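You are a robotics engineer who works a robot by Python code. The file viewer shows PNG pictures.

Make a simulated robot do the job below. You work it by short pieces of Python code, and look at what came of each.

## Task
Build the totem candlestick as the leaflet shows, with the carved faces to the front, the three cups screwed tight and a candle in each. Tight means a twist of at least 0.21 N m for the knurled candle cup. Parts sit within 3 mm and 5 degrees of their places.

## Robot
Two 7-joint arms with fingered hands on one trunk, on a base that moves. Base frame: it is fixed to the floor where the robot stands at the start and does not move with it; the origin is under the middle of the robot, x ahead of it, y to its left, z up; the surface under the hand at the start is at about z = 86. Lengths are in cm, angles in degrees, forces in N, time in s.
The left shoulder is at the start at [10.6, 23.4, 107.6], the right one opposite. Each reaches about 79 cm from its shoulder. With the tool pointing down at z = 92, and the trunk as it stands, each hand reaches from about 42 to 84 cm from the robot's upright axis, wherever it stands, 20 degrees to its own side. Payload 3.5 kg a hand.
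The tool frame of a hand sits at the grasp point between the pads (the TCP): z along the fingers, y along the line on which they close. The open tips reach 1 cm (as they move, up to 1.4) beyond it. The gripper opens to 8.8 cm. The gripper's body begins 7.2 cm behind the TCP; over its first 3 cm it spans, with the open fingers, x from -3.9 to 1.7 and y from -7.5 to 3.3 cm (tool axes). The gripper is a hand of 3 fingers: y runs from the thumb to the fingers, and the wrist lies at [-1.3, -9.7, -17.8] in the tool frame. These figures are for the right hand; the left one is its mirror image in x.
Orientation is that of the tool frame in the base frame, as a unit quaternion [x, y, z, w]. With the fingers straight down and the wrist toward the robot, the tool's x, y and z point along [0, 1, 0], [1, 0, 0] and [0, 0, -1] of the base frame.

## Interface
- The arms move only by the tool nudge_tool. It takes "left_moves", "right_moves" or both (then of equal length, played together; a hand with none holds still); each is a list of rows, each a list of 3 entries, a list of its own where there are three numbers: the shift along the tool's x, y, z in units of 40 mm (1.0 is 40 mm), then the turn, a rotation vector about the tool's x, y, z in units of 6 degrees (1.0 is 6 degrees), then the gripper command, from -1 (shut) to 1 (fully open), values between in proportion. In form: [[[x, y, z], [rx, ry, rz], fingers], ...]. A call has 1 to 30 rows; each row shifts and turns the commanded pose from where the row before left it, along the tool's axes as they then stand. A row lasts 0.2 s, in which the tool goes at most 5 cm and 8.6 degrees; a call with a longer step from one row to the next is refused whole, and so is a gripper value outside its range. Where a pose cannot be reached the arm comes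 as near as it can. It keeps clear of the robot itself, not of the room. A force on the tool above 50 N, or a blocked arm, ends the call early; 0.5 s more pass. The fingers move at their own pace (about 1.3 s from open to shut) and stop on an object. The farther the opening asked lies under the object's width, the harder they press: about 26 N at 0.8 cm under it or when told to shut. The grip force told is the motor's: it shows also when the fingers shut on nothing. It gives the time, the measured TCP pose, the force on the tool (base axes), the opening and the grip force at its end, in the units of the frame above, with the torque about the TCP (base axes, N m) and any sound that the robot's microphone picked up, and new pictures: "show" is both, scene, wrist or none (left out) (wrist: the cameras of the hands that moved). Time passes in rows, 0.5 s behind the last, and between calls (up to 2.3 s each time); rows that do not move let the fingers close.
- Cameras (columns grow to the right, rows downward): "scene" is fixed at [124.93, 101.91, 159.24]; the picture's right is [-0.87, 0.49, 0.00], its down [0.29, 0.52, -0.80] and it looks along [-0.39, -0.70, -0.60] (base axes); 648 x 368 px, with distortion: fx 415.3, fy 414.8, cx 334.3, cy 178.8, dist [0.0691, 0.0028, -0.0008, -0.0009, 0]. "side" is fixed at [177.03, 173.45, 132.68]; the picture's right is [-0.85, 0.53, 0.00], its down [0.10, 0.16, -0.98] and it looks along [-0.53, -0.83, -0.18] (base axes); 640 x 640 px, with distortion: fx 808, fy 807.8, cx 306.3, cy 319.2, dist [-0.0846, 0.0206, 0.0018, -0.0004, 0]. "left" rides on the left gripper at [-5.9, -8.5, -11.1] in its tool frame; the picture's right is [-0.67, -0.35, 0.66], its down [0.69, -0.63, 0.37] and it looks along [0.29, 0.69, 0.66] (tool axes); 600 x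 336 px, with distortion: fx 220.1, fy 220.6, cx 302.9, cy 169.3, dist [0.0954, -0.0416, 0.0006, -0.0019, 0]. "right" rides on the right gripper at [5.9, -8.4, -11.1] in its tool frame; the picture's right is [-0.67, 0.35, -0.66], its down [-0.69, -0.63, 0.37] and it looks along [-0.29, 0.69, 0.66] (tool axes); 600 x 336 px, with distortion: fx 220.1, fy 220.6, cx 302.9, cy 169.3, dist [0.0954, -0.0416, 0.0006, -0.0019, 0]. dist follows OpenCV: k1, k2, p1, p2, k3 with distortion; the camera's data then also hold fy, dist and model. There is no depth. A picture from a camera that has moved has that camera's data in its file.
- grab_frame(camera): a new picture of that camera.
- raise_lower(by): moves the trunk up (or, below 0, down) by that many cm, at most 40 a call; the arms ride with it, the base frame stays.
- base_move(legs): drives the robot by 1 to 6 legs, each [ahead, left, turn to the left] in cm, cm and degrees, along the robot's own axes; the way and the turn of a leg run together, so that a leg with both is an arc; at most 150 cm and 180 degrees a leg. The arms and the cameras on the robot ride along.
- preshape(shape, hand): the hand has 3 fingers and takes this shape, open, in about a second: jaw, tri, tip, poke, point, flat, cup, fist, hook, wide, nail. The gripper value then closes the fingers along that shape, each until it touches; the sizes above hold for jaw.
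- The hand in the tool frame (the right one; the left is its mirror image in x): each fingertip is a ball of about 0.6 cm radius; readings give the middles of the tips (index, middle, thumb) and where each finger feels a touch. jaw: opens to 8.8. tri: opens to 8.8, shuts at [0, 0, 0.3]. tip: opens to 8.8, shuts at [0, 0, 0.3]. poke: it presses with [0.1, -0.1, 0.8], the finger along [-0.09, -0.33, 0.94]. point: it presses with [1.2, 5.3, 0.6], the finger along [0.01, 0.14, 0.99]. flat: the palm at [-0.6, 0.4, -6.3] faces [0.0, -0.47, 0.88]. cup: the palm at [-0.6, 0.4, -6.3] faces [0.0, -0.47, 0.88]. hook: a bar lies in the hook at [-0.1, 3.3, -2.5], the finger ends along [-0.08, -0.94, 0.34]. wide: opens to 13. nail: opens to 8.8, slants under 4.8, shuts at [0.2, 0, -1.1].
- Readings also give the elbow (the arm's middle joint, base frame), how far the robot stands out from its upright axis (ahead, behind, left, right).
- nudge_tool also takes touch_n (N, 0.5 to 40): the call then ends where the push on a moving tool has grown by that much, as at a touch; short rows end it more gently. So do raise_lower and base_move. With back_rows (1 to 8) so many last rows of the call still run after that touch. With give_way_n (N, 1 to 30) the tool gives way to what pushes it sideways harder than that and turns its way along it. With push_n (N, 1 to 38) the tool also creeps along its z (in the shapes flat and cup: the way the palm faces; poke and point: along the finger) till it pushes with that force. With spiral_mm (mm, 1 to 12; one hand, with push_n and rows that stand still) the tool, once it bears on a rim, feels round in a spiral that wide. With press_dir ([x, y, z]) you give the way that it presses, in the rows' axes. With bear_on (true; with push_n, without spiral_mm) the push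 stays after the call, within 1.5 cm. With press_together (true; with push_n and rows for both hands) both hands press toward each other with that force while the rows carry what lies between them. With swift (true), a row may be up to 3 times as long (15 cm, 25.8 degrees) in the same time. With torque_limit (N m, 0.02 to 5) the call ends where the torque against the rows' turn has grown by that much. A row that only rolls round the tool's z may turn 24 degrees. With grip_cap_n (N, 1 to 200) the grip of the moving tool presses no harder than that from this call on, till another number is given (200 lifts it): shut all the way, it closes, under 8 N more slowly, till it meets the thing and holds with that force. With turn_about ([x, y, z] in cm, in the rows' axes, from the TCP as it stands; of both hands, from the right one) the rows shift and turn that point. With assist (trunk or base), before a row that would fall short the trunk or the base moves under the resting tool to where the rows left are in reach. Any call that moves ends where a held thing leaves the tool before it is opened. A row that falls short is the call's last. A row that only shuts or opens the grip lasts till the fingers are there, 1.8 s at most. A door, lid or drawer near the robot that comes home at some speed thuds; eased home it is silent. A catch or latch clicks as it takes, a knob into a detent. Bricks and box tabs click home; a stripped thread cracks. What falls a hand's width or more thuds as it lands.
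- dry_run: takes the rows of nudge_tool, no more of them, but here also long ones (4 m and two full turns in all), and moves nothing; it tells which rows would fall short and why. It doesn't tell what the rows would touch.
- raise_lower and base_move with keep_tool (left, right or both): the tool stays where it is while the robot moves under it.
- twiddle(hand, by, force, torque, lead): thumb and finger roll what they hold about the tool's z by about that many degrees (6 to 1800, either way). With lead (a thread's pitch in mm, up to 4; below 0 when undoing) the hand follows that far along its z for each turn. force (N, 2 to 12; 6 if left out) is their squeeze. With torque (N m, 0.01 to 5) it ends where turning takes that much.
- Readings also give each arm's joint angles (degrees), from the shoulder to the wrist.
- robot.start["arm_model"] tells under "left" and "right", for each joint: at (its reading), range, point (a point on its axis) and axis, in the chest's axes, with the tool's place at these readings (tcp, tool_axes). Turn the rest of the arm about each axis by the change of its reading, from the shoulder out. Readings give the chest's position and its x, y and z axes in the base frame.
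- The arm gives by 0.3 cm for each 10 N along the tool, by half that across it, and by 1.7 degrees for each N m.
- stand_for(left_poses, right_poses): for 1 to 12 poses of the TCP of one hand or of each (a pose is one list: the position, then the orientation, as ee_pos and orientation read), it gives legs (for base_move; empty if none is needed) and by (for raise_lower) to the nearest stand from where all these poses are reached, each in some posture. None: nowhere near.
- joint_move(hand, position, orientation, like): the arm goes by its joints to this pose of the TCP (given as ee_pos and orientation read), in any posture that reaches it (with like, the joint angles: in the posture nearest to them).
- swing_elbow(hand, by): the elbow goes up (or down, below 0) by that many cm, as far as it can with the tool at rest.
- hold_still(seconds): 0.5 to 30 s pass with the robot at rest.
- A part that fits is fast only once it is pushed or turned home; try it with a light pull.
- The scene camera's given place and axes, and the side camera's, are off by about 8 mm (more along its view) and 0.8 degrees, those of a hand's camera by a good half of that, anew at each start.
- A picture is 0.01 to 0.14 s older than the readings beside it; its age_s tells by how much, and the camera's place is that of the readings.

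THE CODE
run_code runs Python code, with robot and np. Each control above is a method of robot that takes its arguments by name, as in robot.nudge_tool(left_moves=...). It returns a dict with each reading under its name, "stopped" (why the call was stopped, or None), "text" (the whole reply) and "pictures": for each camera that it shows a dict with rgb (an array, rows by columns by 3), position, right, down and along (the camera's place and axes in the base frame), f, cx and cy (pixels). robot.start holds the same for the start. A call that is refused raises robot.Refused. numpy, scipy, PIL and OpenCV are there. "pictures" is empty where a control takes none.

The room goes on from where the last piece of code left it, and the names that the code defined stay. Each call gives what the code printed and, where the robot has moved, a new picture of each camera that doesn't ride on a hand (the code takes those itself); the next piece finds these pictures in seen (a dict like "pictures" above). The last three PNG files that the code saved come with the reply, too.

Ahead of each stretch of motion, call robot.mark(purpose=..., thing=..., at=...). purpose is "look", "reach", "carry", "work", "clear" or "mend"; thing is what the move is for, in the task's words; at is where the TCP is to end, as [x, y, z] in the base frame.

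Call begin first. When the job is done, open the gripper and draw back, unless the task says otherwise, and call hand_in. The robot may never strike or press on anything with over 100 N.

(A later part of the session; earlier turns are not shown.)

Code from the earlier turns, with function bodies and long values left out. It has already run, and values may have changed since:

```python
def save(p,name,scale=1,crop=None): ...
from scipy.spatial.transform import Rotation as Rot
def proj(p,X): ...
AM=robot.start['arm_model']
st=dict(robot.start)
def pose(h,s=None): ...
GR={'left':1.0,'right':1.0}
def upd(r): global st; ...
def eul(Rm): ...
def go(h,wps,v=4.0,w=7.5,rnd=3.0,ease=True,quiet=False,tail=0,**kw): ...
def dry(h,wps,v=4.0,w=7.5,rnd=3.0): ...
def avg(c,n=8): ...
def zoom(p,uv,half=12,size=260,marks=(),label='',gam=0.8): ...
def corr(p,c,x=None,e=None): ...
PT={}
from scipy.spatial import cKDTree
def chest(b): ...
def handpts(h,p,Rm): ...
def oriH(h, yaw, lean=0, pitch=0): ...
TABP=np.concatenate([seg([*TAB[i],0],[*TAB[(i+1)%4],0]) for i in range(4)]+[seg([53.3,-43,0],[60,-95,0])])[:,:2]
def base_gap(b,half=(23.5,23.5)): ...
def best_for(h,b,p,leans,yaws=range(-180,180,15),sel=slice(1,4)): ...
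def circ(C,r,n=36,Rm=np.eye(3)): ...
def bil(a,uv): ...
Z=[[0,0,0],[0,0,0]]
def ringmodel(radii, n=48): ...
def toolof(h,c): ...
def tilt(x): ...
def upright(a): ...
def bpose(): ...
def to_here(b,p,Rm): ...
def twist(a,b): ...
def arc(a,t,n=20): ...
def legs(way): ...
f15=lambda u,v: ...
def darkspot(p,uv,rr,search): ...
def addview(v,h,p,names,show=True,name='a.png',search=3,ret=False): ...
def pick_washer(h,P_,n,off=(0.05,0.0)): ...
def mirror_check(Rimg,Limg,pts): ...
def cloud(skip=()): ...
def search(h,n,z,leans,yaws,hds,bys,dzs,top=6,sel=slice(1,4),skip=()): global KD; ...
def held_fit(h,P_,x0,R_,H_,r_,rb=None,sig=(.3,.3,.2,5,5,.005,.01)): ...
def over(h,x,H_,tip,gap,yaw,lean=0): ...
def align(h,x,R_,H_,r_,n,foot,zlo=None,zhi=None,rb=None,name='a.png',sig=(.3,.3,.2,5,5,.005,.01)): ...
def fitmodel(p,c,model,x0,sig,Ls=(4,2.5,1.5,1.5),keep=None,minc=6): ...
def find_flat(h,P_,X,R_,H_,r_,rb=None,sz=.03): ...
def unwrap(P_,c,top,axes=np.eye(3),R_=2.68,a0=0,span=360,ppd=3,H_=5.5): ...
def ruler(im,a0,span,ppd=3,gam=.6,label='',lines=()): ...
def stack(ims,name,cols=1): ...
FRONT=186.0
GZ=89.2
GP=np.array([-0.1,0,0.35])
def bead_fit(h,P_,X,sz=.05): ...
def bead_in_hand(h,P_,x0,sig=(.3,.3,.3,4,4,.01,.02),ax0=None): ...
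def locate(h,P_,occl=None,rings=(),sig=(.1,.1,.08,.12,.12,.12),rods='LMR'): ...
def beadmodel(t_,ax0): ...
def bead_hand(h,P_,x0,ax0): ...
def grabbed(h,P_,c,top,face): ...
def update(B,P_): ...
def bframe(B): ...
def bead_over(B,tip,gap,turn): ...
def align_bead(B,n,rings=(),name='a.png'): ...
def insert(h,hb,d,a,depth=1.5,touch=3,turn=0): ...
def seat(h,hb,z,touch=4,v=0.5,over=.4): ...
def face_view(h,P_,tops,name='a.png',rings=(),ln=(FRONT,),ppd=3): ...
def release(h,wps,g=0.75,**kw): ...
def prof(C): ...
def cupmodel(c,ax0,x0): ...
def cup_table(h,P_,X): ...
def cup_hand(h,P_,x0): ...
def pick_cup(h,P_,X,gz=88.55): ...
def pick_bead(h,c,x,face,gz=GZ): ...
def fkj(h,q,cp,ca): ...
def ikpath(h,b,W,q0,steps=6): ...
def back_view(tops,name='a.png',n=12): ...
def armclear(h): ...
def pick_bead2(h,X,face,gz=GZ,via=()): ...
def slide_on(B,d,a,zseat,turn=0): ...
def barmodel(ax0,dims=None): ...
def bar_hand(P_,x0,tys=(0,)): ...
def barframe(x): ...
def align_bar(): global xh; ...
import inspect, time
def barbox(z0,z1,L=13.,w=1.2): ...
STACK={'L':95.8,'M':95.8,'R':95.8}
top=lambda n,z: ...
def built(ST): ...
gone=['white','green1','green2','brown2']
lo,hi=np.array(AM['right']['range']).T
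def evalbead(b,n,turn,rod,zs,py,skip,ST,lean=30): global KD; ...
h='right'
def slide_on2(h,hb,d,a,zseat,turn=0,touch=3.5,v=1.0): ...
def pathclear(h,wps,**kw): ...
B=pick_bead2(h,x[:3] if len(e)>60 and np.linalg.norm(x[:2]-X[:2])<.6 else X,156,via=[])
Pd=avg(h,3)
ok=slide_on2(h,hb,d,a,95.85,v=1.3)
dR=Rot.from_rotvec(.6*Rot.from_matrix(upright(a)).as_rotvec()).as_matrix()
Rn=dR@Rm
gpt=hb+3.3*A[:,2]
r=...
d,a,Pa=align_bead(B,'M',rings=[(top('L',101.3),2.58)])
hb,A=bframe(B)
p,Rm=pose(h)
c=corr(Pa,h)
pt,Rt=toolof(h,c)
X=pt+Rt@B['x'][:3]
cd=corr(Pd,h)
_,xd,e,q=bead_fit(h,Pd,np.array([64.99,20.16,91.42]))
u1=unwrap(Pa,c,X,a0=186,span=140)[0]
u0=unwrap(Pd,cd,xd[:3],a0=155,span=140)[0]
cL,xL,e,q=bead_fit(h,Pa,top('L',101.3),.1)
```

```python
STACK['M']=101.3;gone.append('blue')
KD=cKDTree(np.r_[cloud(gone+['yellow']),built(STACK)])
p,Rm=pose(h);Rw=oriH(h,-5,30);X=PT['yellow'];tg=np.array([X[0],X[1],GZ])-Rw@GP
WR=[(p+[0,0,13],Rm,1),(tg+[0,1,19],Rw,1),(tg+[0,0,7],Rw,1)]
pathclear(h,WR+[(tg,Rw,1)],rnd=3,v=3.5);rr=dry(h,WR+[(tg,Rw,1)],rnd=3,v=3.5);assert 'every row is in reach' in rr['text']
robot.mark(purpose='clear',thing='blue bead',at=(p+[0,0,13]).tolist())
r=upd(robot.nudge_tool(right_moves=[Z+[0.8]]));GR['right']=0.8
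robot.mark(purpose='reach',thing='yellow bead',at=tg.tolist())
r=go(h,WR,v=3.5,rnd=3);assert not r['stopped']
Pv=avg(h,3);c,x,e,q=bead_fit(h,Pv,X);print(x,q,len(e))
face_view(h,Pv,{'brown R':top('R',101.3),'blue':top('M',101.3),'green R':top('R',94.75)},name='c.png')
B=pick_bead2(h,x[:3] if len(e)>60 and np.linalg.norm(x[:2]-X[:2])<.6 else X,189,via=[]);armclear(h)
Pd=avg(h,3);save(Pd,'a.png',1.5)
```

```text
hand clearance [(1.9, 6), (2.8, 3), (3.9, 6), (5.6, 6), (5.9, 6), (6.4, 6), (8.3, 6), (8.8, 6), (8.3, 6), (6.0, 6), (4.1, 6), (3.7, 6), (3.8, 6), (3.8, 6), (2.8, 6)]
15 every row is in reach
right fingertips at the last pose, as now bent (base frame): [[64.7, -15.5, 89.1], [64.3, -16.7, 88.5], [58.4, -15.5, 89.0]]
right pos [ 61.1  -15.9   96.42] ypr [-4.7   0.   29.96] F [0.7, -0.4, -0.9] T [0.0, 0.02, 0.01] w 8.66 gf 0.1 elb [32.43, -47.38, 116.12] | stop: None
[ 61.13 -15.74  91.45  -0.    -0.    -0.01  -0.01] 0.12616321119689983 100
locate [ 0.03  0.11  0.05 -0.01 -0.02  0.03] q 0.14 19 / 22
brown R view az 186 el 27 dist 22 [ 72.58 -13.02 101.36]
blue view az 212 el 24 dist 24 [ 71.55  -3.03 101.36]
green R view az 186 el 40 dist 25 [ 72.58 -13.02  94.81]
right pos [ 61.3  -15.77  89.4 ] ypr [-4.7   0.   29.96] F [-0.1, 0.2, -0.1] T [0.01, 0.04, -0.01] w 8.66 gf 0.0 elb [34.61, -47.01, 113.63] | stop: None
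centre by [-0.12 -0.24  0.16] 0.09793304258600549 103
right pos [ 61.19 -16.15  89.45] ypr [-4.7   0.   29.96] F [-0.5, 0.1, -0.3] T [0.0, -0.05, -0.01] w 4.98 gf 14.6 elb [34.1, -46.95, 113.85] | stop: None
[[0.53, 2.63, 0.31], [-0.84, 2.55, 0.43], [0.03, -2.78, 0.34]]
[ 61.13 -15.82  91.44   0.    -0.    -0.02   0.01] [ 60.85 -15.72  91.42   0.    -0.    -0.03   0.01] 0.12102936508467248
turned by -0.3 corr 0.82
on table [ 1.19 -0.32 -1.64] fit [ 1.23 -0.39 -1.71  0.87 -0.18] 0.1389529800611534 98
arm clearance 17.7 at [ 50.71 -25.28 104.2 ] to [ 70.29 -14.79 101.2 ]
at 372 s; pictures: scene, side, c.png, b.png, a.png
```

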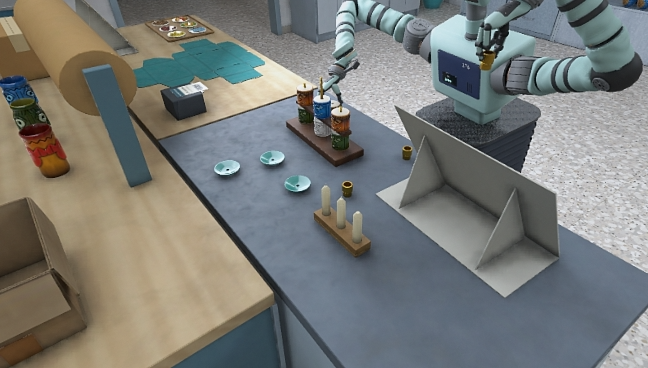

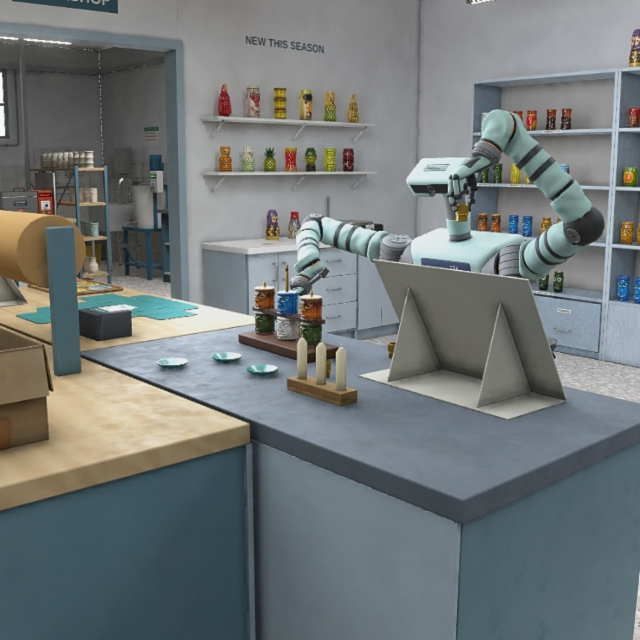

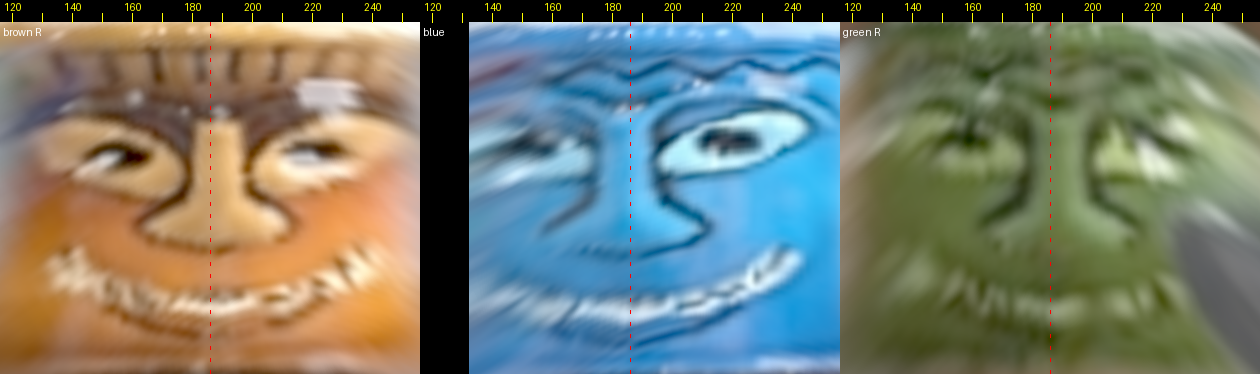

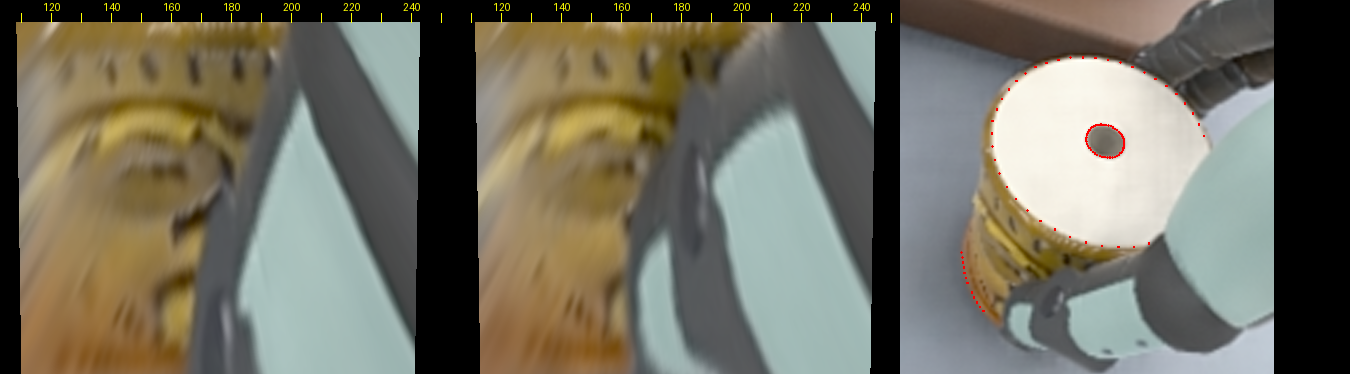

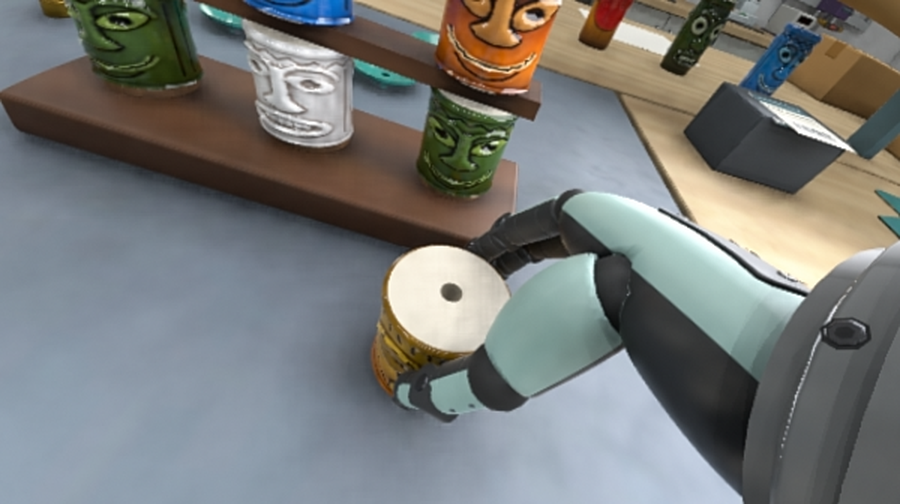

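```python
FV=[Pv,Pd]
B['face']=187.5
p,Rm=pose(h);tp,Rn=bead_over(B,PT['tM'],0.8,FRONT-B['face']);print(tp,eul(Rn),B['face'])
W=[(p+[0,0,15],Rm),(np.array([64,-11,tp[2]+1.5]),Rn),(tp+[0,0,1.5],Rn),(tp,Rn)]
pathclear(h,W,v=3.5,rnd=[5,5,1.5])
rr=dry(h,W,v=3.5,rnd=[5,5,1.5]);assert 'every row is in reach' in rr['text']
robot.mark(purpose='carry',thing='yellow bead',at=[*PT['tM'][:2],104.9])
r=go(h,W,v=3.5,rnd=[5,5,1.5],tail=1)
d,a,Pa=align_bead(B,'M',rings=[(top('L',101.3),2.58),(top('M',101.3),2.58)])
```

```text
[ 71.82  -3.4  112.58] [-6.16  0.05 29.89] 187.5
hand clearance [(3.9, 6), (3.9, 6), (3.9, 6), (4.4, 6), (6.1, 6), (8.3, 6), (10.1, 6), (10.8, 6), (9.6, 6), (8.5, 6), (8.4, 6), (7.4, 6)]
12 every row is in reach
right fingertips at the last pose, as now bent (base frame): [[74.9, -3.1, 112.7], [74.7, -4.3, 112.0], [68.7, -2.9, 112.4]]
right pos [ 72.03  -3.3  112.69] ypr [-6.27 -0.09 30.13] F [-0.5, -0.3, -2.2] T [-0.03, 0.01, -0.01] w 4.68 gf 14.5 elb [44.56, -35.07, 120.86] | stop: None
moved in hand [ 0.09  0.14  0.02 -1.38  0.87] 0.16 93
locate [-0.17 -0.07 -0.03 -0.01  0.02 -0.07] q 0.2 57 / 70
offset [-0.29 -0.06 -0.89] by map [-0.12  0.   -0.87] axis [0.02 0.02 1.  ] face 185.9
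at 376 s; pictures: scene, side, a.png
```

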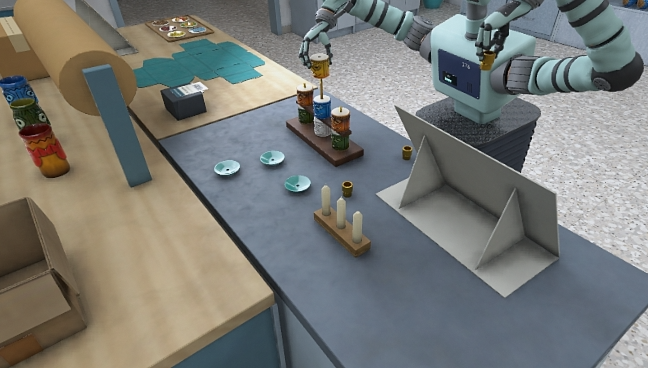

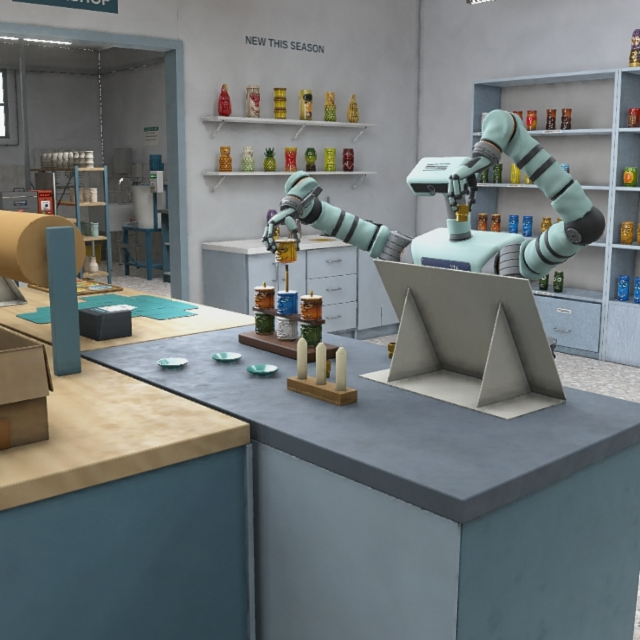

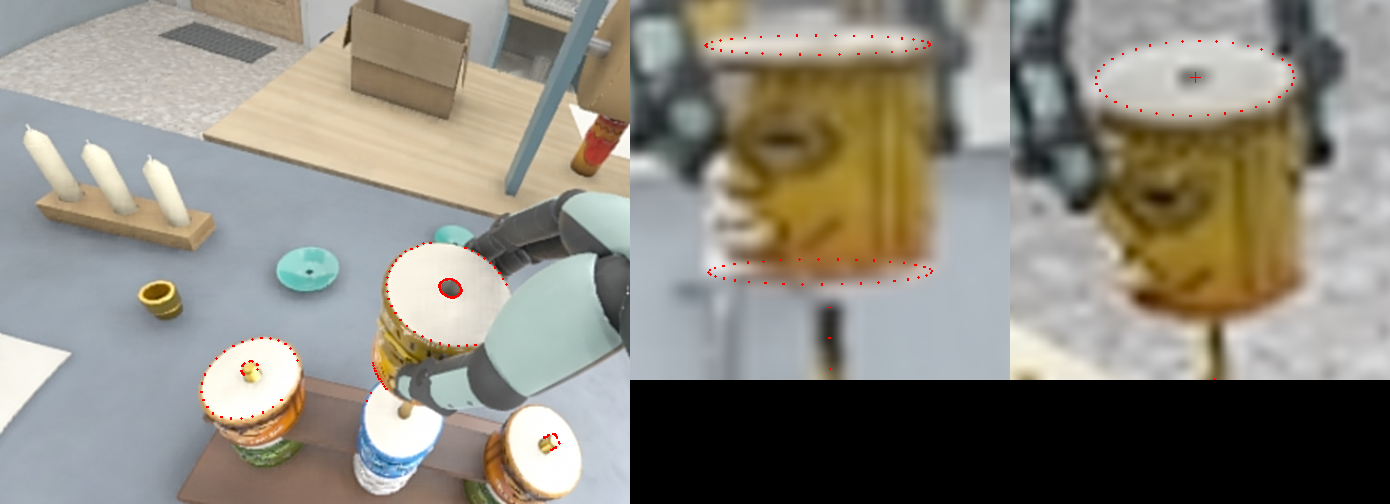

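```python
hb,A=bframe(B)
ok=slide_on2(h,hb,np.array([-.23,-.04,-.89]),a,101.35,v=0.9);print(ok)
d,a,Pa=align_bead(B,'M',rings=[(top('L',101.3),2.58)])
if ok: back_view({'yellow':top('M',106.8),'blue':top('M',101.3)},name='b.png')
```

```text
left over [ 0.15  0.01 -0.28]
right pos [ 71.91  -3.51 110.82] ypr [-6.06  0.58 31.17] F [-2.0, -0.1, 0.4] T [0.02, 0.07, 0.02] w 4.74 gf 14.7 elb [44.59, -36.0, 119.78] | stop: None
right pos [ 71.58  -3.42 104.81] ypr [-6.08  0.67 31.1 ] F [0.2, 0.1, 0.3] T [-0.05, 0.03, -0.01] w 4.66 gf 15.1 elb [45.06, -37.08, 117.33] | stop: stopped in row 9 (right hand): the force on the tool changed by as much as was asked; the commanded pose now lies on the row's line, as far along as the tool got
bottom [ 71.39  -3.16 101.36]
True
moved in hand [ 0.13  0.08 -0.   -2.25  1.49] 0.23 89
locate [-0.06 -0.06  0.01  0.03 -0.04 -0.18] q 0.2 40 / 57
offset [0.06 0.11 6.87] by map [0.12 0.17 6.85] axis [0.01 0.02 1.  ] face 186.0
at 381 s; pictures: scene, side, a.png, b.png
```

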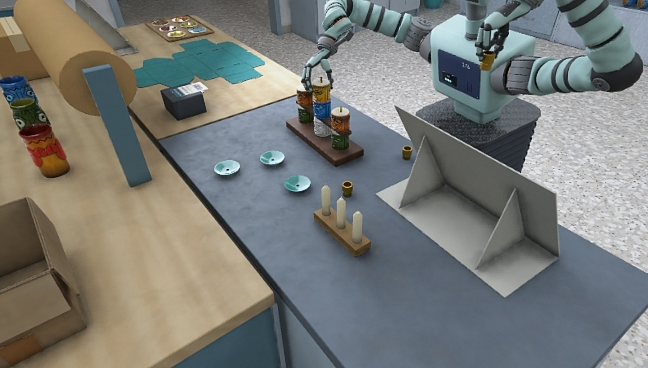

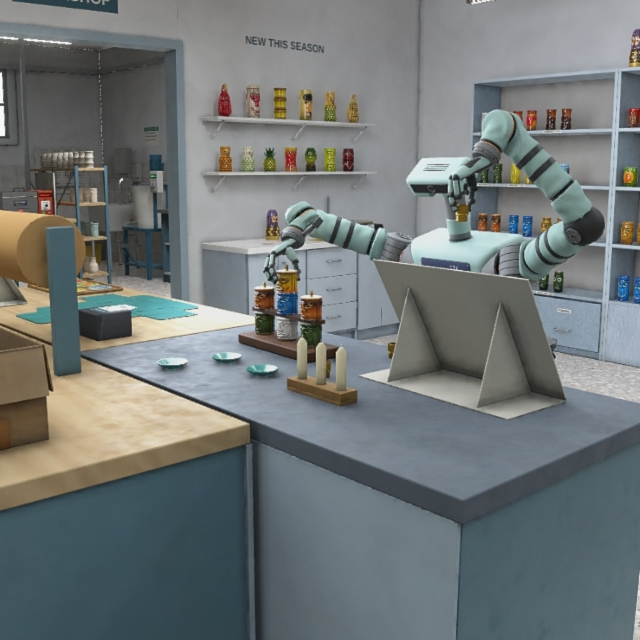

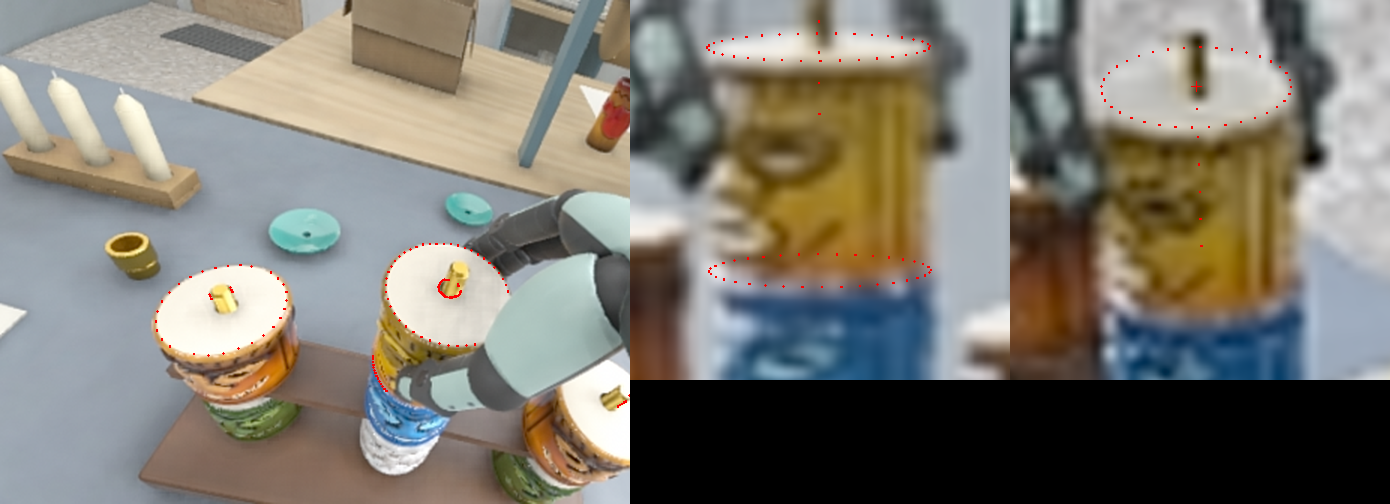

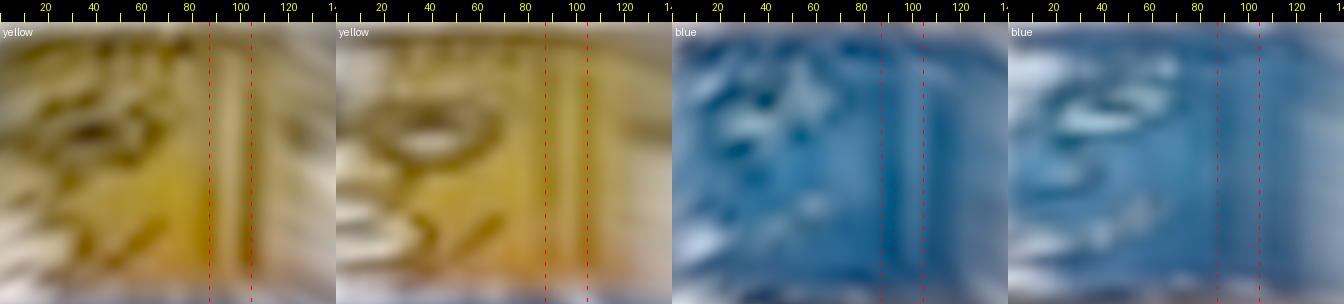

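```python
STACK['M']=106.8;gone.append('yellow')
P_=FV[0];c=corr(P_,h);ims=[];zs=[]
for lab,X in {'blue':top('M',101.3),'brown R':top('R',101.3),'brown L':top('L',101.3)}.items():
    x,e,q=fitmodel(P_,c,ringmodel([(2.58,0)],60),[*X,0,0,0],[.15,.15,.1,.01,.01,.05],Ls=(2.5,1.5,1.5),minc=15);print(lab,x,q,len(e))
    d_=c['position']-x[:3];print(np.degrees(np.arctan2(d_[1],d_[0]))%360)
    ims.append(ruler(unwrap(P_,c,x[:3],a0=200,span=140)[0],200,140,label=lab,lines=[186,186+32.5,186-32.5]))
    zs.append(zoom(P_,proj(c,X-[0,0,2.5])[0],50,420,[e]))
stack(ims+zs,'a.png',3)
```

```text
blue [ 71.46  -2.97 101.36  -0.    -0.    -0.  ] 0.1475469132244145 56
212.6520236545663
brown R [ 72.55 -13.01 101.37   0.    -0.     0.05] 0.14335061909513472 50
186.2338685886735
brown L [ 70.49   6.84 101.3    0.     0.     0.  ] 9 0
230.5494835574566
at 381 s; pictures: a.png
```

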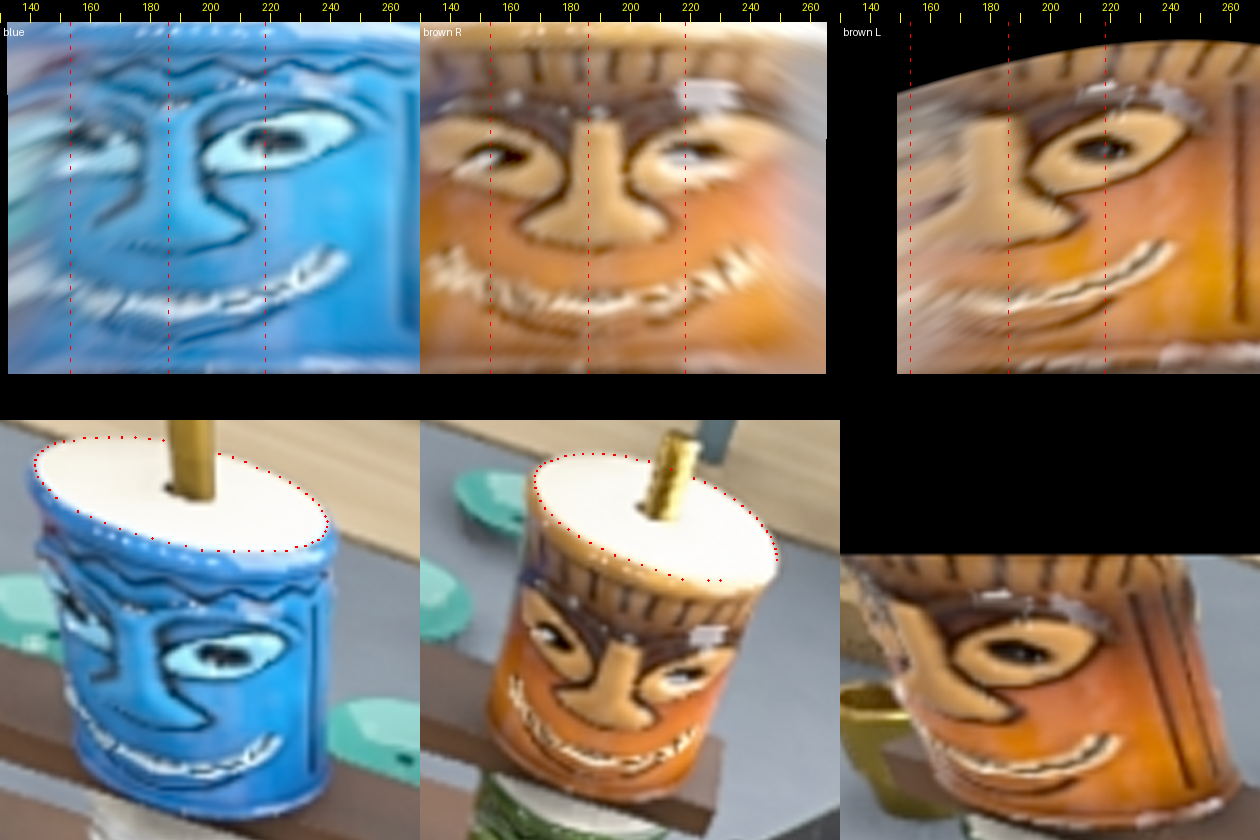

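```python
KD=cKDTree(np.r_[cloud(gone),built(STACK)])
t0=time.time();res=[]
for hd in (20,35,50,65,80,95):
  for by in (-40,-30,-20,-10,0,10,20):
    bx=max(x for x in np.arange(0,36,.5) if base_gap((x,by,hd))>3)
    for dz in (0,10,18):
        b=(bx,by,hd,dz)
        for le in (0,15,30):
            o=[best_for('right',b,[*PT[n][:2],87.0],[le],range(-90,121,15)) for n in ('d1','d2','d3')]
            res.append((b,le,[a[0] for a in o],[a[1] if len(a)>1 else None for a in o],[a[3] if len(a)>1 else None for a in o]))
print(time.time()-t0)
for le in (0,15,30):
    rr=sorted([a for a in res if a[1]==le],key=lambda a:-min(a[2]))[:8]
    for a in rr: print(np.array(a[0]),a[1],np.array(a[2]),a[3],np.array(a[4],float))
    print()
```

```text
20.87969160079956
[ 23.5 -30.   95.   10. ] 0 [7.2 7.  4.1] [45, 105, 90] [54.4 50.7 51.8]
[ 24.5 -40.   95.   10. ] 0 [9.1 8.8 3.7] [45, 105, 90] [55.7 52.3 56. ]
[ 23.5 -30.   95.   18. ] 0 [8.3 7.9 3.7] [45, 120, 90] [56.9 55.6 54.4]
[ 22. -20.  95.  18.] 0 [6.3 6.3 3.6] [30, 120, -75] [56.2 56.3 55.9]
[ 24.5 -40.   95.   18. ] 0 [8.8 9.1 2.7] [30, 105, 75] [57.1 54.9 56.6]
[ 20.5 -10.   95.   18. ] 0 [2.2 4.1 4.8] [15, 90, -90] [57.1 55.  54.5]
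[ 15.5 -10.   80.   10. ] 0 [2.4 2.5 2.1] [15, 90, -90] [56.3 53.5 56.8]
[ 22. -20.  95.  10.] 0 [4.6 4.5 2. ] [45, 105, 90] [55.4 51.7 49.7]

[ 23.5 -30.   95.   10. ] 15 [7.3 7.  4.2] [30, 75, 75] [54.8 50.2 53.1]
[ 24.5 -40.   95.   10. ] 15 [9.6 8.9 4. ] [30, 75, 60] [55.7 51.4 54.5]
[ 23.5 -30.   95.   18. ] 15 [7.9 7.7 3.7] [30, 90, 60] [57.5 55.6 53.3]
[ 24.5 -40.   95.   18. ] 15 [8.9 8.9 3.2] [15, 75, 60] [56.7 54.2 57.2]
[ 22. -20.  95.  18.] 15 [5.8 5.8 3.1] [15, 90, -90] [56.6 56.7 55.1]
[ 18.5 -30.   80.   10. ] 15 [6.2 6.8 2.6] [15, 75, 60] [56.2 53.5 55.3]
[ 22. -20.  95.  10.] 15 [4.2 4.1 2.3] [30, 75, 75] [56.3 51.5 51.4]
[ 20.5 -10.   95.   18. ] 15 [2.  3.3 3.1] [0, 60, -90] [57.2 54.8 51.2]

[ 24.5 -40.   95.   18. ] 30 [9.  8.9 4.1] [15, 60, 45] [57.5 55.  56.7]
[ 23.5 -30.   95.   18. ] 30 [7.2 7.1 4.1] [15, 60, 45] [57.  54.4 53.2]
[ 24.5 -40.   95.   10. ] 30 [10.   9.4  3.1] [15, 60, 45] [54.5 51.9 53.7]
[ 23.5 -30.   95.   10. ] 30 [7.4 7.1 3.1] [15, 60, 60] [54.  51.2 53.4]
[ 24.5 -40.   95.    0. ] 30 [10.5  9.7  2.1] [15, 60, 45] [52.3 49.6 51.5]
[ 22. -20.  95.  18.] 30 [4.3 4.5 1.9] [0, 60, 45] [55.9 56.  52. ]
[ 18.5 -30.   80.   10. ] 30 [6.5 7.  1.8] [15, 60, 45] [57.  54.3 54.7]
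[ 15.5 -10.   80.   18. ] 30 [1.7 2.4 2.6] [-30, 45, -90] [56.  57.  53.8]
at 381 s; pictures: none, as the robot has not moved
```

```python
print(st['stands out'],st['trunk travel left (down, up)'],TABP.min(0),TABP.max(0))
def simdish(b,le,n,rod,yp,yr,q0):
    X=np.array([*PT[n][:2],87.2]);T=PT['t'+rod];Rp=oriH('right',yp,le);Rr=oriH('right',yr,le)
    W=[(np.array([X[0]-6,X[1],118]),Rp),(X+[0,0,12],Rp),(X,Rp),(X+[-2,0,max(T[2]+4,107)-87],Rp),(T+[0,0,3],Rr),(T+[0,0,-.5],Rr)]
    o=ikpath('right',b,W,q0,steps=4)
    err=max(a[0] for a in o[1:]);cl=min(a[1] for a in o[1:]);mg=min(np.minimum(a[3]-lo,hi-a[3]).min() for a in o[1:])
    H,hr=handpts('right',X,Rp);hc=(KD.query(H)[0]-hr).min()
    return (float(err),float(cl),float(round(hc,1)),float(mg)),o
q0=st['right_joint angles'];print(q0)
t0=time.time()
for b in [(23.5,-30,95,10),(24,-35,95,12),(23,-27,97,14)]:
  print(b,round(base_gap(b),1))
  for le in (0,20):
    for n,rod in [('d3','L'),('d2','M'),('d1','R')]:
        out=[]
        for yp in (15,30,45,60,75,90):
            for yr in (yp,yp+25):
                s,o=simdish(b,le,n,rod,yp,yr,q0);out.append((s,yp,yr))
        out=[a for a in out if a[0][0]<.2];out.sort(key=lambda a:-min(a[0][1]*2,a[0][3]))
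        print('  ',le,n,out[:3])
print(time.time()-t0)
```

```text
[67.0, 25.1, 55.5, 48.8] [-14.8, 30.6] [ 36. -95.] [118.5  93.5]
[113.0, 70.0, -79.1, 103.3, -119.6, 64.2, -108.1]
(23.5, -30, 95, 10) 3.1
   0 d3 [((0.0, 3.6, 3.7, 4.0), 15, 15), ((0.1, 3.6, 3.7, 2.0), 15, 40), ((0.0, 3.3, 4.1, 2.0), 30, 30)]
   0 d2 []
   0 d1 []
   20 d3 []
   20 d2 []
   20 d1 []
(24, -35, 95, 12) 3.3
   0 d3 [((0.0, 3.7, 5.5, 9.0), 45, 45), ((0.0, 3.7, 5.5, 8.0), 45, 70), ((0.0, 3.4, 3.7, 11.0), 15, 15)]
   0 d2 []
   0 d1 []
   20 d3 [((0.0, 3.3, 6.7, 5.0), 30, 30), ((0.0, 2.1, 3.8, 4.0), 15, 15), ((0.0, 2.1, 3.8, 4.0), 15, 40)]
   20 d2 []
   20 d1 []
(23, -27, 97, 14) 4.0
   0 d3 []
   0 d2 []
   0 d1 []
   20 d3 []
   20 d2 []
   20 d1 []
39.139567375183105
at 381 s; pictures: none, as the robot has not moved
```

```python
b=(24,-35,95,12)
for a in [(0,'d3','L',45,45),(0,'d2','M',60,60),(0,'d1','R',45,45),(20,'d1','R',30,30)]:
    s,o=simdish(b,*a,q0);print(a,s)
    for x in o: print('    ',*x)
print(chest(b)[0]+chest(b)[1].T@np.array(AM['right']['point'][1]))
import matplotlib
matplotlib.use('Agg');import matplotlib.pyplot as plt
plt.figure(figsize=(6,8));plt.plot(-TABP[:,1],TABP[:,0],'.',ms=1);plt.axis('equal');plt.grid();plt.savefig('a.png')
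```

```text
(0, 'd3', 'L', 45, 45) (0.0, 3.7, 5.5, 9.0)
     0.0 19.4 [ 76. -20. 128.] [ 116.  119.  -89.   91. -130.   94. -162.]
     0.0 10.2 [ 76. -19. 127.] [ 107.  115. -119.   86. -115.   47. -138.]
     0.0 3.7 [ 75. -12. 124.] [  90.  100. -127.   80. -120.   22. -105.]
     0.0 14.4 [ 76. -21. 127.] [ 113.  120. -107.   90. -121.   67. -149.]
     0.0 12.0 [ 75. -27. 127.] [ 110.  132.  -99.  135. -142.   88. -125.]
     0.0 9.0 [ 76. -27. 127.] [ 107.  130. -105.  135. -146.   82. -118.]
(0, 'd2', 'M', 60, 60) (9.0, 7.1, 4.7, 2.0)
     3.4 23.3 [ 73. -34. 128.] [ 103.  145.  -79.  107. -106.   83. -170.]
     0.4 12.3 [ 74. -33. 127.] [ 101.  143. -116.  101.  -95.   38. -170.]
     0.0 7.1 [ 76. -27. 125.] [ 105.  128. -145.   94. -104.    7. -147.]
     3.2 20.3 [ 72. -33. 131.] [  86.  145.  -87.  102.  -87.   57. -170.]
     9.0 15.7 [ 72. -34. 130.] [  94.  145.  -79.  142. -107.   67. -155.]
     7.3 12.8 [ 73. -34. 129.] [  96.  145.  -89.  142. -116.   65. -150.]
(0, 'd1', 'R', 45, 45) (13.5, 5.3, 17.2, 2.0)
     1.2 22.9 [ 74. -31. 129.] [  98.  139.  -84.   76. -103.   78. -170.]
     1.3 17.9 [ 76. -27. 123.] [ 123.  133. -133.   62.  -85.   46. -170.]
     6.9 9.7 [ 75. -25. 113.] [ 164.  144. -145.   44. -100.   49. -170.]
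     1.2 21.2 [ 75. -30. 126.] [ 109.  136. -110.   70.  -95.   59. -170.]
     13.5 6.2 [ 71. -32. 134.] [  72.  145.  -95.  142. -125.   41. -122.]
     10.3 5.3 [ 70. -31. 136.] [  61.  145. -103.  142. -150.   30.  -95.]
(20, 'd1', 'R', 30, 30) (13.3, 6.2, 18.9, 2.0)
     0.2 22.7 [ 74. -33. 127.] [ 106.  143.  -89.   77.  -98.   74. -170.]
     0.7 16.4 [ 76. -29. 119.] [ 135.  141. -132.   59.  -86.   49. -170.]
     7.4 9.7 [ 75. -25. 113.] [ 164.  145. -145.   43.  -91.   47. -170.]
     0.4 20.4 [ 75. -32. 123.] [ 120.  142. -113.   69.  -92.   58. -170.]
     13.3 6.2 [ 68. -26. 139.] [  36.  145. -102.  142.  -60.  -15. -140.]
     7.8 8.8 [ 67. -22. 140.] [  19.  145. -103.  142.  -56.  -42. -125.]
[ 46.29 -22.24 120.43]
Traceback (most recent call last):
  File "code128", line 6, in <module>
    import matplotlib
ModuleNotFoundError: No module named 'matplotlib'
at 381 s; pictures: none, as the robot has not moved
```

```python
print([(y,round(TABP[np.abs(TABP[:,1]-y)<2.5][:,0].min(),1)) for y in range(-90,91,15)])
def shoulder(h,b): cp,ca=chest(b);return cp+ca.T@np.array(AM[h]['point'][1])
def simpose(h,b,X,Rm,q0,up=10):
    w=handpts(h,X,Rm)[0][0];d=np.linalg.norm(w-shoulder(h,b))
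    if d>57.5 or d<19: return None
    o=ikpath(h,b,[(X+[0,0,up],Rm),(X,Rm)],q0,steps=3)
    lo,hi=np.array(AM[h]['range']).T
    err=max(a[0] for a in o);mg=min(np.minimum(a[3]-lo,hi-a[3]).min() for a in o)
    if err>.15: return None
    H,hr=handpts(h,X,Rm);hc=(KD.query(H[:5])[0]-hr[:5]).min()
    return round(float(min(o[1][1],hc)),1),float(mg),round(float(d))
def bestyaw(h,b,X,le,yaws,q0):
    out=[(r_,y) for y in yaws for r_ in [simpose(h,b,np.array(X,float),oriH(h,y,le),q0)] if r_]
    return max(out,key=lambda a:min(a[0][0]*2,a[0][1])) if out else None
t0=time.time();RES=[]
for hd in (50,65,80,95):
  for by in (-55,-45,-35,-25):
    bx=max(x for x in np.arange(0,40,.5) if base_gap((x,by,hd))>3)
    for dz in (3,12):
        b=(float(bx),by,hd,dz)
        for le in (20,):
            r1=bestyaw('right',b,[*PT['d1'][:2],87.2],le,range(0,91,15),q0)
            if not r1: continue
            o=[r1]+[bestyaw('right',b,[*PT[n][:2],87.2],le,range(15,121,15),q0) for n in ('d2','d3')]+[bestyaw('right',b,PT['t'+n],le,range(15,121,20),q0) for n in 'RML']
            RES.append((b,le,o));print(b,le,o)
print(time.time()-t0)
```

```text
[(-90, np.float64(59.1)), (-75, np.float64(57.2)), (-60, np.float64(55.2)), (-45, np.float64(53.3)), (-30, np.float64(51.2)), (-15, np.float64(49.2)), (0, np.float64(47.1)), (15, np.float64(44.9)), (30, np.float64(42.9)), (45, np.float64(40.8)), (60, np.float64(38.7)), (75, np.float64(36.7)), (90, np.float64(68.3))]
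(14.5, -25, 65, 3) 20 [((4.9, 31.0, 57), 0), ((4.2, 18.0, 48), 30), ((0.1, 26.0, 53), 30), None, ((4.7, 14.0, 30), 15), ((2.1, 20.0, 33), 15)]
(20.5, -45, 80, 3) 20 [((7.5, 42.0, 57), 0), ((5.1, 40.0, 49), 30), ((-1.7, 40.0, 57), 15), ((4.7, 10.0, 28), 35), ((4.7, 21.0, 34), 15), ((2.1, 24.0, 41), 15)]
(19.0, -35, 80, 3) 20 [((8.0, 36.0, 54), 0), ((4.9, 24.0, 46), 30), ((3.2, 5.0, 54), 45), None, ((4.7, 11.0, 29), 15), ((2.1, 21.0, 33), 15)]
(19.0, -35, 80, 12) 20 [((9.0, 36.0, 56), 0), ((5.3, 22.0, 48), 30), ((1.5, 47.0, 54), 30), None, ((4.7, 9.0, 28), 35), ((2.1, 14.0, 32), 15)]
(17.5, -25, 80, 3) 20 [((7.5, 15.0, 53), 0), ((4.2, 10.0, 44), 30), ((1.2, 34.0, 48), 30), None, None, ((2.1, 7.0, 27), 15)]
(17.5, -25, 80, 12) 20 [((9.1, 22.0, 55), 0), None, ((2.1, 39.0, 50), 30), None, None, ((2.1, 4.0, 26), 15)]
(27.0, -55, 95, 3) 20 [((11.1, 34.0, 57), 15), ((6.8, 21.0, 50), 45), None, ((4.7, 5.0, 26), 15), ((4.7, 26.0, 36), 35), ((2.1, 20.0, 43), 15)]
(25.5, -45, 95, 3) 20 [((10.2, 17.0, 52), 0), ((6.8, 13.0, 46), 45), ((4.5, 16.0, 54), 45), None, ((4.7, 8.0, 30), 35), ((2.1, 14.0, 34), 15)]
(25.5, -45, 95, 12) 20 [((10.8, 17.0, 54), 0), ((3.4, 5.0, 45), 15), ((4.4, 10.0, 56), 45), None, ((4.7, 5.0, 27), 35), ((2.1, 13.0, 33), 15)]
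(24.0, -35, 95, 3) 20 [((9.0, 10.0, 50), 0), None, ((4.5, 15.0, 49), 45), None, None, ((2.1, 7.0, 27), 15)]
8.841520547866821
at 381 s; pictures: none, as the robot has not moved
```

```python
t0=time.time();RES=[]
for hd in (75,85,92):
  for by in (-52,-46,-40):
    bx=max(x for x in np.arange(0,40,.5) if base_gap((x,by,hd))>2.5)
    for dz in (0,7):
        b=(float(bx),by,hd,dz)
        for le in (0,15,25):
            r1=bestyaw('right',b,[*PT['d1'][:2],87.2],le,range(-15,61,15),q0)
            r3=bestyaw('right',b,[*PT['d3'][:2],87.2],le,range(15,91,10),q0) if r1 else None
            if not r3: continue
            o=[r1,bestyaw('right',b,[*PT['d2'][:2],87.2],le,range(0,76,15),q0),r3]+[bestyaw('right',b,PT['t'+n],le,range(-45,76,15),q0) for n in 'RML']
            RES.append((b,le,o));print(b,le,o)
print(time.time()-t0)
```

```text
(19.0, -40, 75, 0) 15 [((6.0, 35.0, 57), 0), ((4.4, 32.0, 48), 30), ((0.0, 15.0, 57), 35), ((4.7, 10.0, 28), 30), ((4.7, 11.0, 36), 0), ((2.8, 26.0, 40), 15)]
(19.0, -40, 75, 0) 25 [((7.6, 45.0, 56), 0), ((5.5, 33.0, 48), 30), ((0.4, 37.0, 56), 25), ((4.7, 7.0, 28), 30), ((4.7, 13.0, 33), 0), ((1.6, 18.0, 46), -45)]
(19.0, -40, 75, 7) 25 [((8.0, 44.0, 57), 0), ((5.7, 41.0, 49), 30), ((0.8, 44.0, 57), 25), ((4.7, 6.0, 29), 45), ((4.7, 15.0, 31), 0), ((1.6, 18.0, 45), -45)]
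(22.5, -46, 85, 0) 15 [((9.2, 22.0, 56), 15), ((5.9, 13.0, 49), 45), ((1.2, 20.0, 57), 35), ((4.7, 8.0, 27), 30), ((4.7, 21.0, 35), 30), ((2.8, 22.0, 41), 15)]
(22.5, -46, 85, 0) 25 [((10.5, 25.0, 56), 15), ((5.8, 30.0, 47), 30), ((1.4, 23.0, 56), 35), ((4.7, 3.0, 25), 15), ((4.7, 16.0, 33), 15), ((1.6, 15.0, 47), -45)]
(22.5, -46, 85, 7) 15 [((9.8, 29.0, 57), 15), ((5.9, 19.0, 50), 45), ((-0.5, 43.0, 57), 25), ((4.7, 3.0, 25), 30), ((4.7, 16.0, 33), 15), ((2.8, 21.0, 40), 15)]
(22.5, -46, 85, 7) 25 [((10.8, 22.0, 57), 15), ((6.0, 34.0, 48), 30), ((2.8, 28.0, 57), 35), None, ((4.7, 15.0, 30), 15), ((1.6, 16.0, 46), -45)]
(21.5, -40, 85, 0) 0 [((7.5, 17.0, 55), 15), ((3.6, 29.0, 45), 30), ((0.2, 10.0, 54), 45), ((4.7, 4.0, 26), 15), None, ((4.6, 15.0, 40), 15)]
(21.5, -40, 85, 0) 15 [((9.1, 21.0, 55), 15), ((4.6, 23.0, 45), 30), ((2.9, 9.0, 54), 45), ((4.7, 2.0, 25), -15), ((4.7, 17.0, 32), 30), ((2.8, 18.0, 36), 15)]
(21.5, -40, 85, 0) 25 [((8.9, 32.0, 53), 0), ((5.6, 21.0, 45), 30), ((3.1, 28.0, 53), 35), None, ((4.7, 13.0, 30), 15), ((1.6, 9.0, 42), -45)]
(21.5, -40, 85, 7) 0 [((9.0, 27.0, 56), 15), ((3.9, 31.0, 46), 30), ((1.5, 4.0, 55), 55), ((4.7, 2.0, 25), 0), ((4.7, 11.0, 31), 30), ((4.6, 18.0, 38), 15)]
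(21.5, -40, 85, 7) 15 [((10.2, 28.0, 56), 15), ((5.9, 13.0, 48), 45), ((2.9, 14.0, 55), 45), None, ((4.7, 11.0, 29), 15), ((2.8, 19.0, 35), 15)]
(21.5, -40, 85, 7) 25 [((9.6, 29.0, 54), 0), ((5.9, 24.0, 46), 30), ((3.4, 34.0, 54), 35), None, ((4.7, 10.0, 28), 30), ((1.6, 11.0, 41), -45)]
(25.5, -52, 92, 0) 25 [((11.3, 31.0, 56), 15), ((6.0, 28.0, 47), 30), ((1.1, 42.0, 56), 25), ((4.7, 4.0, 26), 15), ((4.7, 10.0, 34), 15), ((1.6, 15.0, 50), -45)]
(25.5, -52, 92, 7) 25 [((11.5, 28.0, 57), 15), ((6.0, 32.0, 48), 30), ((1.4, 41.0, 57), 25), None, ((4.7, 17.0, 32), 15), ((1.6, 16.0, 49), -45)]
(25.0, -46, 92, 0) 0 [((8.7, 22.0, 55), 15), ((3.9, 27.0, 45), 30), ((0.6, 12.0, 55), 45), ((4.7, 4.0, 26), 15), None, ((4.6, 13.0, 42), 15)]
(25.0, -46, 92, 0) 15 [((10.5, 27.0, 54), 15), ((5.9, 16.0, 46), 45), ((3.5, 13.0, 54), 45), None, ((4.7, 11.0, 33), 30), ((2.8, 14.0, 38), 15)]
(25.0, -46, 92, 0) 25 [((10.0, 27.0, 52), 0), ((6.0, 18.0, 44), 30), ((3.8, 10.0, 55), 45), None, ((4.7, 16.0, 31), 30), ((1.6, 8.0, 44), -45)]
(25.0, -46, 92, 7) 0 [((10.0, 30.0, 56), 15), ((3.9, 29.0, 46), 30), ((1.8, 7.0, 56), 55), ((4.7, 2.0, 25), 0), ((4.7, 12.0, 31), 45), ((4.6, 16.0, 40), 15)]
(25.0, -46, 92, 7) 15 [((11.3, 24.0, 55), 15), ((5.9, 24.0, 47), 45), ((3.4, 19.0, 55), 45), None, ((4.7, 13.0, 30), 30), ((2.8, 18.0, 36), 15)]
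(25.0, -46, 92, 7) 25 [((10.6, 23.0, 53), 0), ((6.0, 21.0, 46), 30), ((3.9, 40.0, 54), 35), None, ((4.7, 10.0, 28), 30), ((1.6, 11.0, 43), -45)]
(24.0, -40, 92, 0) 0 [((8.8, 21.0, 53), 15), ((3.6, 16.0, 42), 30), ((2.2, 3.0, 51), 55), ((4.7, 2.0, 24), 0), None, ((4.4, 8.0, 35), 30)]
(24.0, -40, 92, 0) 15 [((9.0, 21.0, 52), 0), ((4.6, 11.0, 42), 30), ((3.7, 15.0, 51), 45), None, ((4.7, 11.0, 30), 30), ((2.8, 8.0, 33), 15)]
(24.0, -40, 92, 0) 25 [((9.5, 19.0, 51), 0), ((5.7, 8.0, 43), 30), ((4.1, 34.0, 50), 35), None, ((4.7, 8.0, 27), 15), ((1.5, 16.0, 31), 15)]
(24.0, -40, 92, 7) 0 [((9.9, 21.0, 54), 0), ((3.9, 19.0, 43), 30), ((2.7, 12.0, 52), 55), None, ((4.7, 5.0, 28), 30), ((4.4, 15.0, 34), 30)]
(24.0, -40, 92, 7) 15 [((9.6, 19.0, 53), -15), ((5.9, 14.0, 45), 45), ((3.9, 22.0, 52), 45), None, ((4.7, 5.0, 26), 15), ((2.8, 15.0, 32), 15)]
(24.0, -40, 92, 7) 25 [((9.2, 16.0, 51), -15), ((6.0, 11.0, 44), 30), ((4.0, 38.0, 51), 35), None, None, ((1.6, 3.0, 38), -45)]
33.76879143714905
at 381 s; pictures: none, as the robot has not moved
```

```python
def dishcloud(n): return np.r_[circ(top(n,(106.8 if n=='M' else 101.3)+1.4),3.7,16)]
def simseq(b,segs,q0,show=False):
    global KD
    q=q0;out=[]
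    for n,rod,le,yp,yr,placed in segs:
        KD=cKDTree(np.concatenate([cloud(gone),built(STACK)]+[dishcloud(k) for k in placed]))
        X=np.array([*PT[n][:2],87.2]);Rp=oriH('right',yp,le)
        W=[(np.array([X[0]-4,X[1],112]),Rp),(X+[0,0,10],Rp),(X,Rp),(X+[0,0,10],Rp)]
        if rod:
            T=PT['t'+rod];Rr=oriH('right',yr,le);W+=[(np.array([(X[0]+T[0])/2,(X[1]+T[1])/2,T[2]+3]),Rr),(T+[0,0,2.5],Rr),(T+[0,0,-.5],Rr),(T+[0,0,8],Rr)]
        else: W+=[(X+[-6,-3,27],Rp)]
        o=ikpath('right',b,W,q,steps=4);q=o[-1][3]
        hc=min((KD.query(handpts('right',*w)[0][:5])[0]-handpts('right',*w)[1][:5]).min() for w in W)
        out.append((float(max(a[0] for a in o)),float(min(a[1] for a in o)),round(float(hc),1),float(min(np.minimum(a[3]-lo,hi-a[3]).min() for a in o))))
        if show:
            print(n)
            for x in o: print('    ',*x)
    return out
for b in [(24,-43,90,6),(24,-46,90,6),(23,-43,87,6),(25,-45,93,6),(24,-43,90,11),(24,-43,90,2)]:
    print(b,round(base_gap(b),1),simseq(b,[('d2','L',8,30,15,''),('d3','M',25,37,25,'L'),('d1',None,20,5,0,'LM')],q0))
simseq((24,-43,90,6),[('d2','L',8,30,15,''),('d3','M',25,37,25,'L'),('d1',None,20,5,0,'LM')],q0,True)
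```

```text
(24, -43, 90, 6) 2.5 [(0.0, 4.7, 3.4, 15.0), (0.0, 4.1, 4.3, 7.0), (0.0, 10.7, 14.8, 17.0)]
(24, -46, 90, 6) 2.9 [(0.0, 4.7, 3.4, 18.0), (0.0, 3.8, 4.3, 12.0), (0.0, 10.3, 14.8, 22.0)]
(23, -43, 87, 6) 2.5 [(0.0, 4.7, 3.4, 18.0), (0.0, 3.9, 4.3, 10.0), (0.0, 10.3, 14.8, 23.0)]
(25, -45, 93, 6) 2.9 [(0.0, 4.8, 3.4, 14.0), (0.0, 4.1, 4.3, 8.0), (0.0, 10.8, 14.8, 13.0)]
(24, -43, 90, 11) 2.5 [(0.0, 5.1, 3.4, 17.0), (0.0, 4.0, 4.3, 5.0), (0.0, 11.0, 14.8, 14.0)]
(24, -43, 90, 2) 2.5 [(0.0, 4.4, 3.4, 12.0), (0.0, 4.3, 4.3, 11.0), (0.0, 10.2, 14.8, 20.0)]
d2
     0.0 18.6 [ 76. -36. 121.] [ 114.  125.  -87.   98. -130.   94. -148.]
     0.0 8.6 [ 77. -36. 120.] [ 112.  124. -114.   97. -124.   60. -128.]
     0.0 4.7 [ 77. -32. 120.] [ 106.  115. -129.   95. -129.   38. -102.]
     0.0 8.6 [ 77. -36. 121.] [ 110.  124. -112.   97. -124.   59. -128.]
     0.0 10.2 [ 77. -31. 122.] [ 112.  116.  -94.  108. -142.  101. -117.]
     0.0 11.2 [ 75. -25. 123.] [ 113.  103.  -92.  114. -147.  113. -107.]
     0.0 9.1 [ 75. -25. 123.] [ 110.  102.  -94.  115. -146.  108. -101.]
     0.0 15.1 [ 75. -25. 124.] [ 121.  102.  -92.  109. -149.  123. -118.]
d3
     0.0 15.3 [ 76. -25. 123.] [ 111.  104.  -92.   72. -105.   66. -142.]
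     0.0 7.7 [ 76. -24. 120.] [  92.  100. -101.   69.  -84.   35. -138.]
     0.0 4.1 [ 76. -21. 116.] [  80.   92. -103.   65.  -75.   19. -134.]
     0.0 7.7 [ 76. -24. 120.] [  93.  100. -101.   69.  -84.   35. -138.]
     0.0 14.5 [ 77. -34. 122.] [ 112.  121.  -88.  106. -126.   80. -117.]
     0.0 17.4 [ 75. -42. 120.] [ 114.  136.  -81.  134. -130.   92. -109.]
     0.0 14.8 [ 75. -42. 120.] [ 113.  137.  -88.  137. -133.   87. -104.]
     0.0 22.2 [ 76. -40. 121.] [ 114.  132.  -71.  128. -128.  103. -118.]
d1
     0.0 20.3 [ 77. -34. 122.] [ 110.  122.  -91.   73. -125.   81. -134.]
     0.0 15.6 [ 77. -32. 121.] [ 107.  116. -121.   68. -103.   44. -118.]
     0.0 10.7 [ 77. -27. 119.] [  90.  104. -130.   64.  -89.   20. -101.]
     0.0 15.6 [ 77. -32. 121.] [ 101.  115. -117.   68. -102.   43. -117.]
     0.0 22.3 [ 76. -38. 122.] [ 104.  128.  -82.   81. -127.   86. -135.]
at 381 s; pictures: none, as the robot has not moved
```

```python
h='right';p,Rm=pose(h)
L=legs([(13,-38,35),(17,-44,62),(24,-45,90)])
robot.mark(purpose='clear',thing='yellow bead',at=(p+[0,0,12]).tolist())
r=release(h,[(p+[0,0,12],Rm,1.0)],g=0.8,v=3.5)
Pu=avg(h,3);save(Pu,'b.png',1.5)
```

```text
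[-10.3  -39.25  30.  ] gap 7.6
[-1.86 -7.04 27.  ] gap 3.3
[ 0.73 -7.1  28.  ] gap 2.2
right pos [ 71.63  -3.41 116.79] ypr [-6.08  0.67 31.1 ] F [0.2, -0.5, -0.4] T [0.0, 0.0, 0.02] w 8.29 gf 0.1 elb [44.53, -34.68, 122.2] | stop: None
at 384 s; pictures: scene, side, b.png
```

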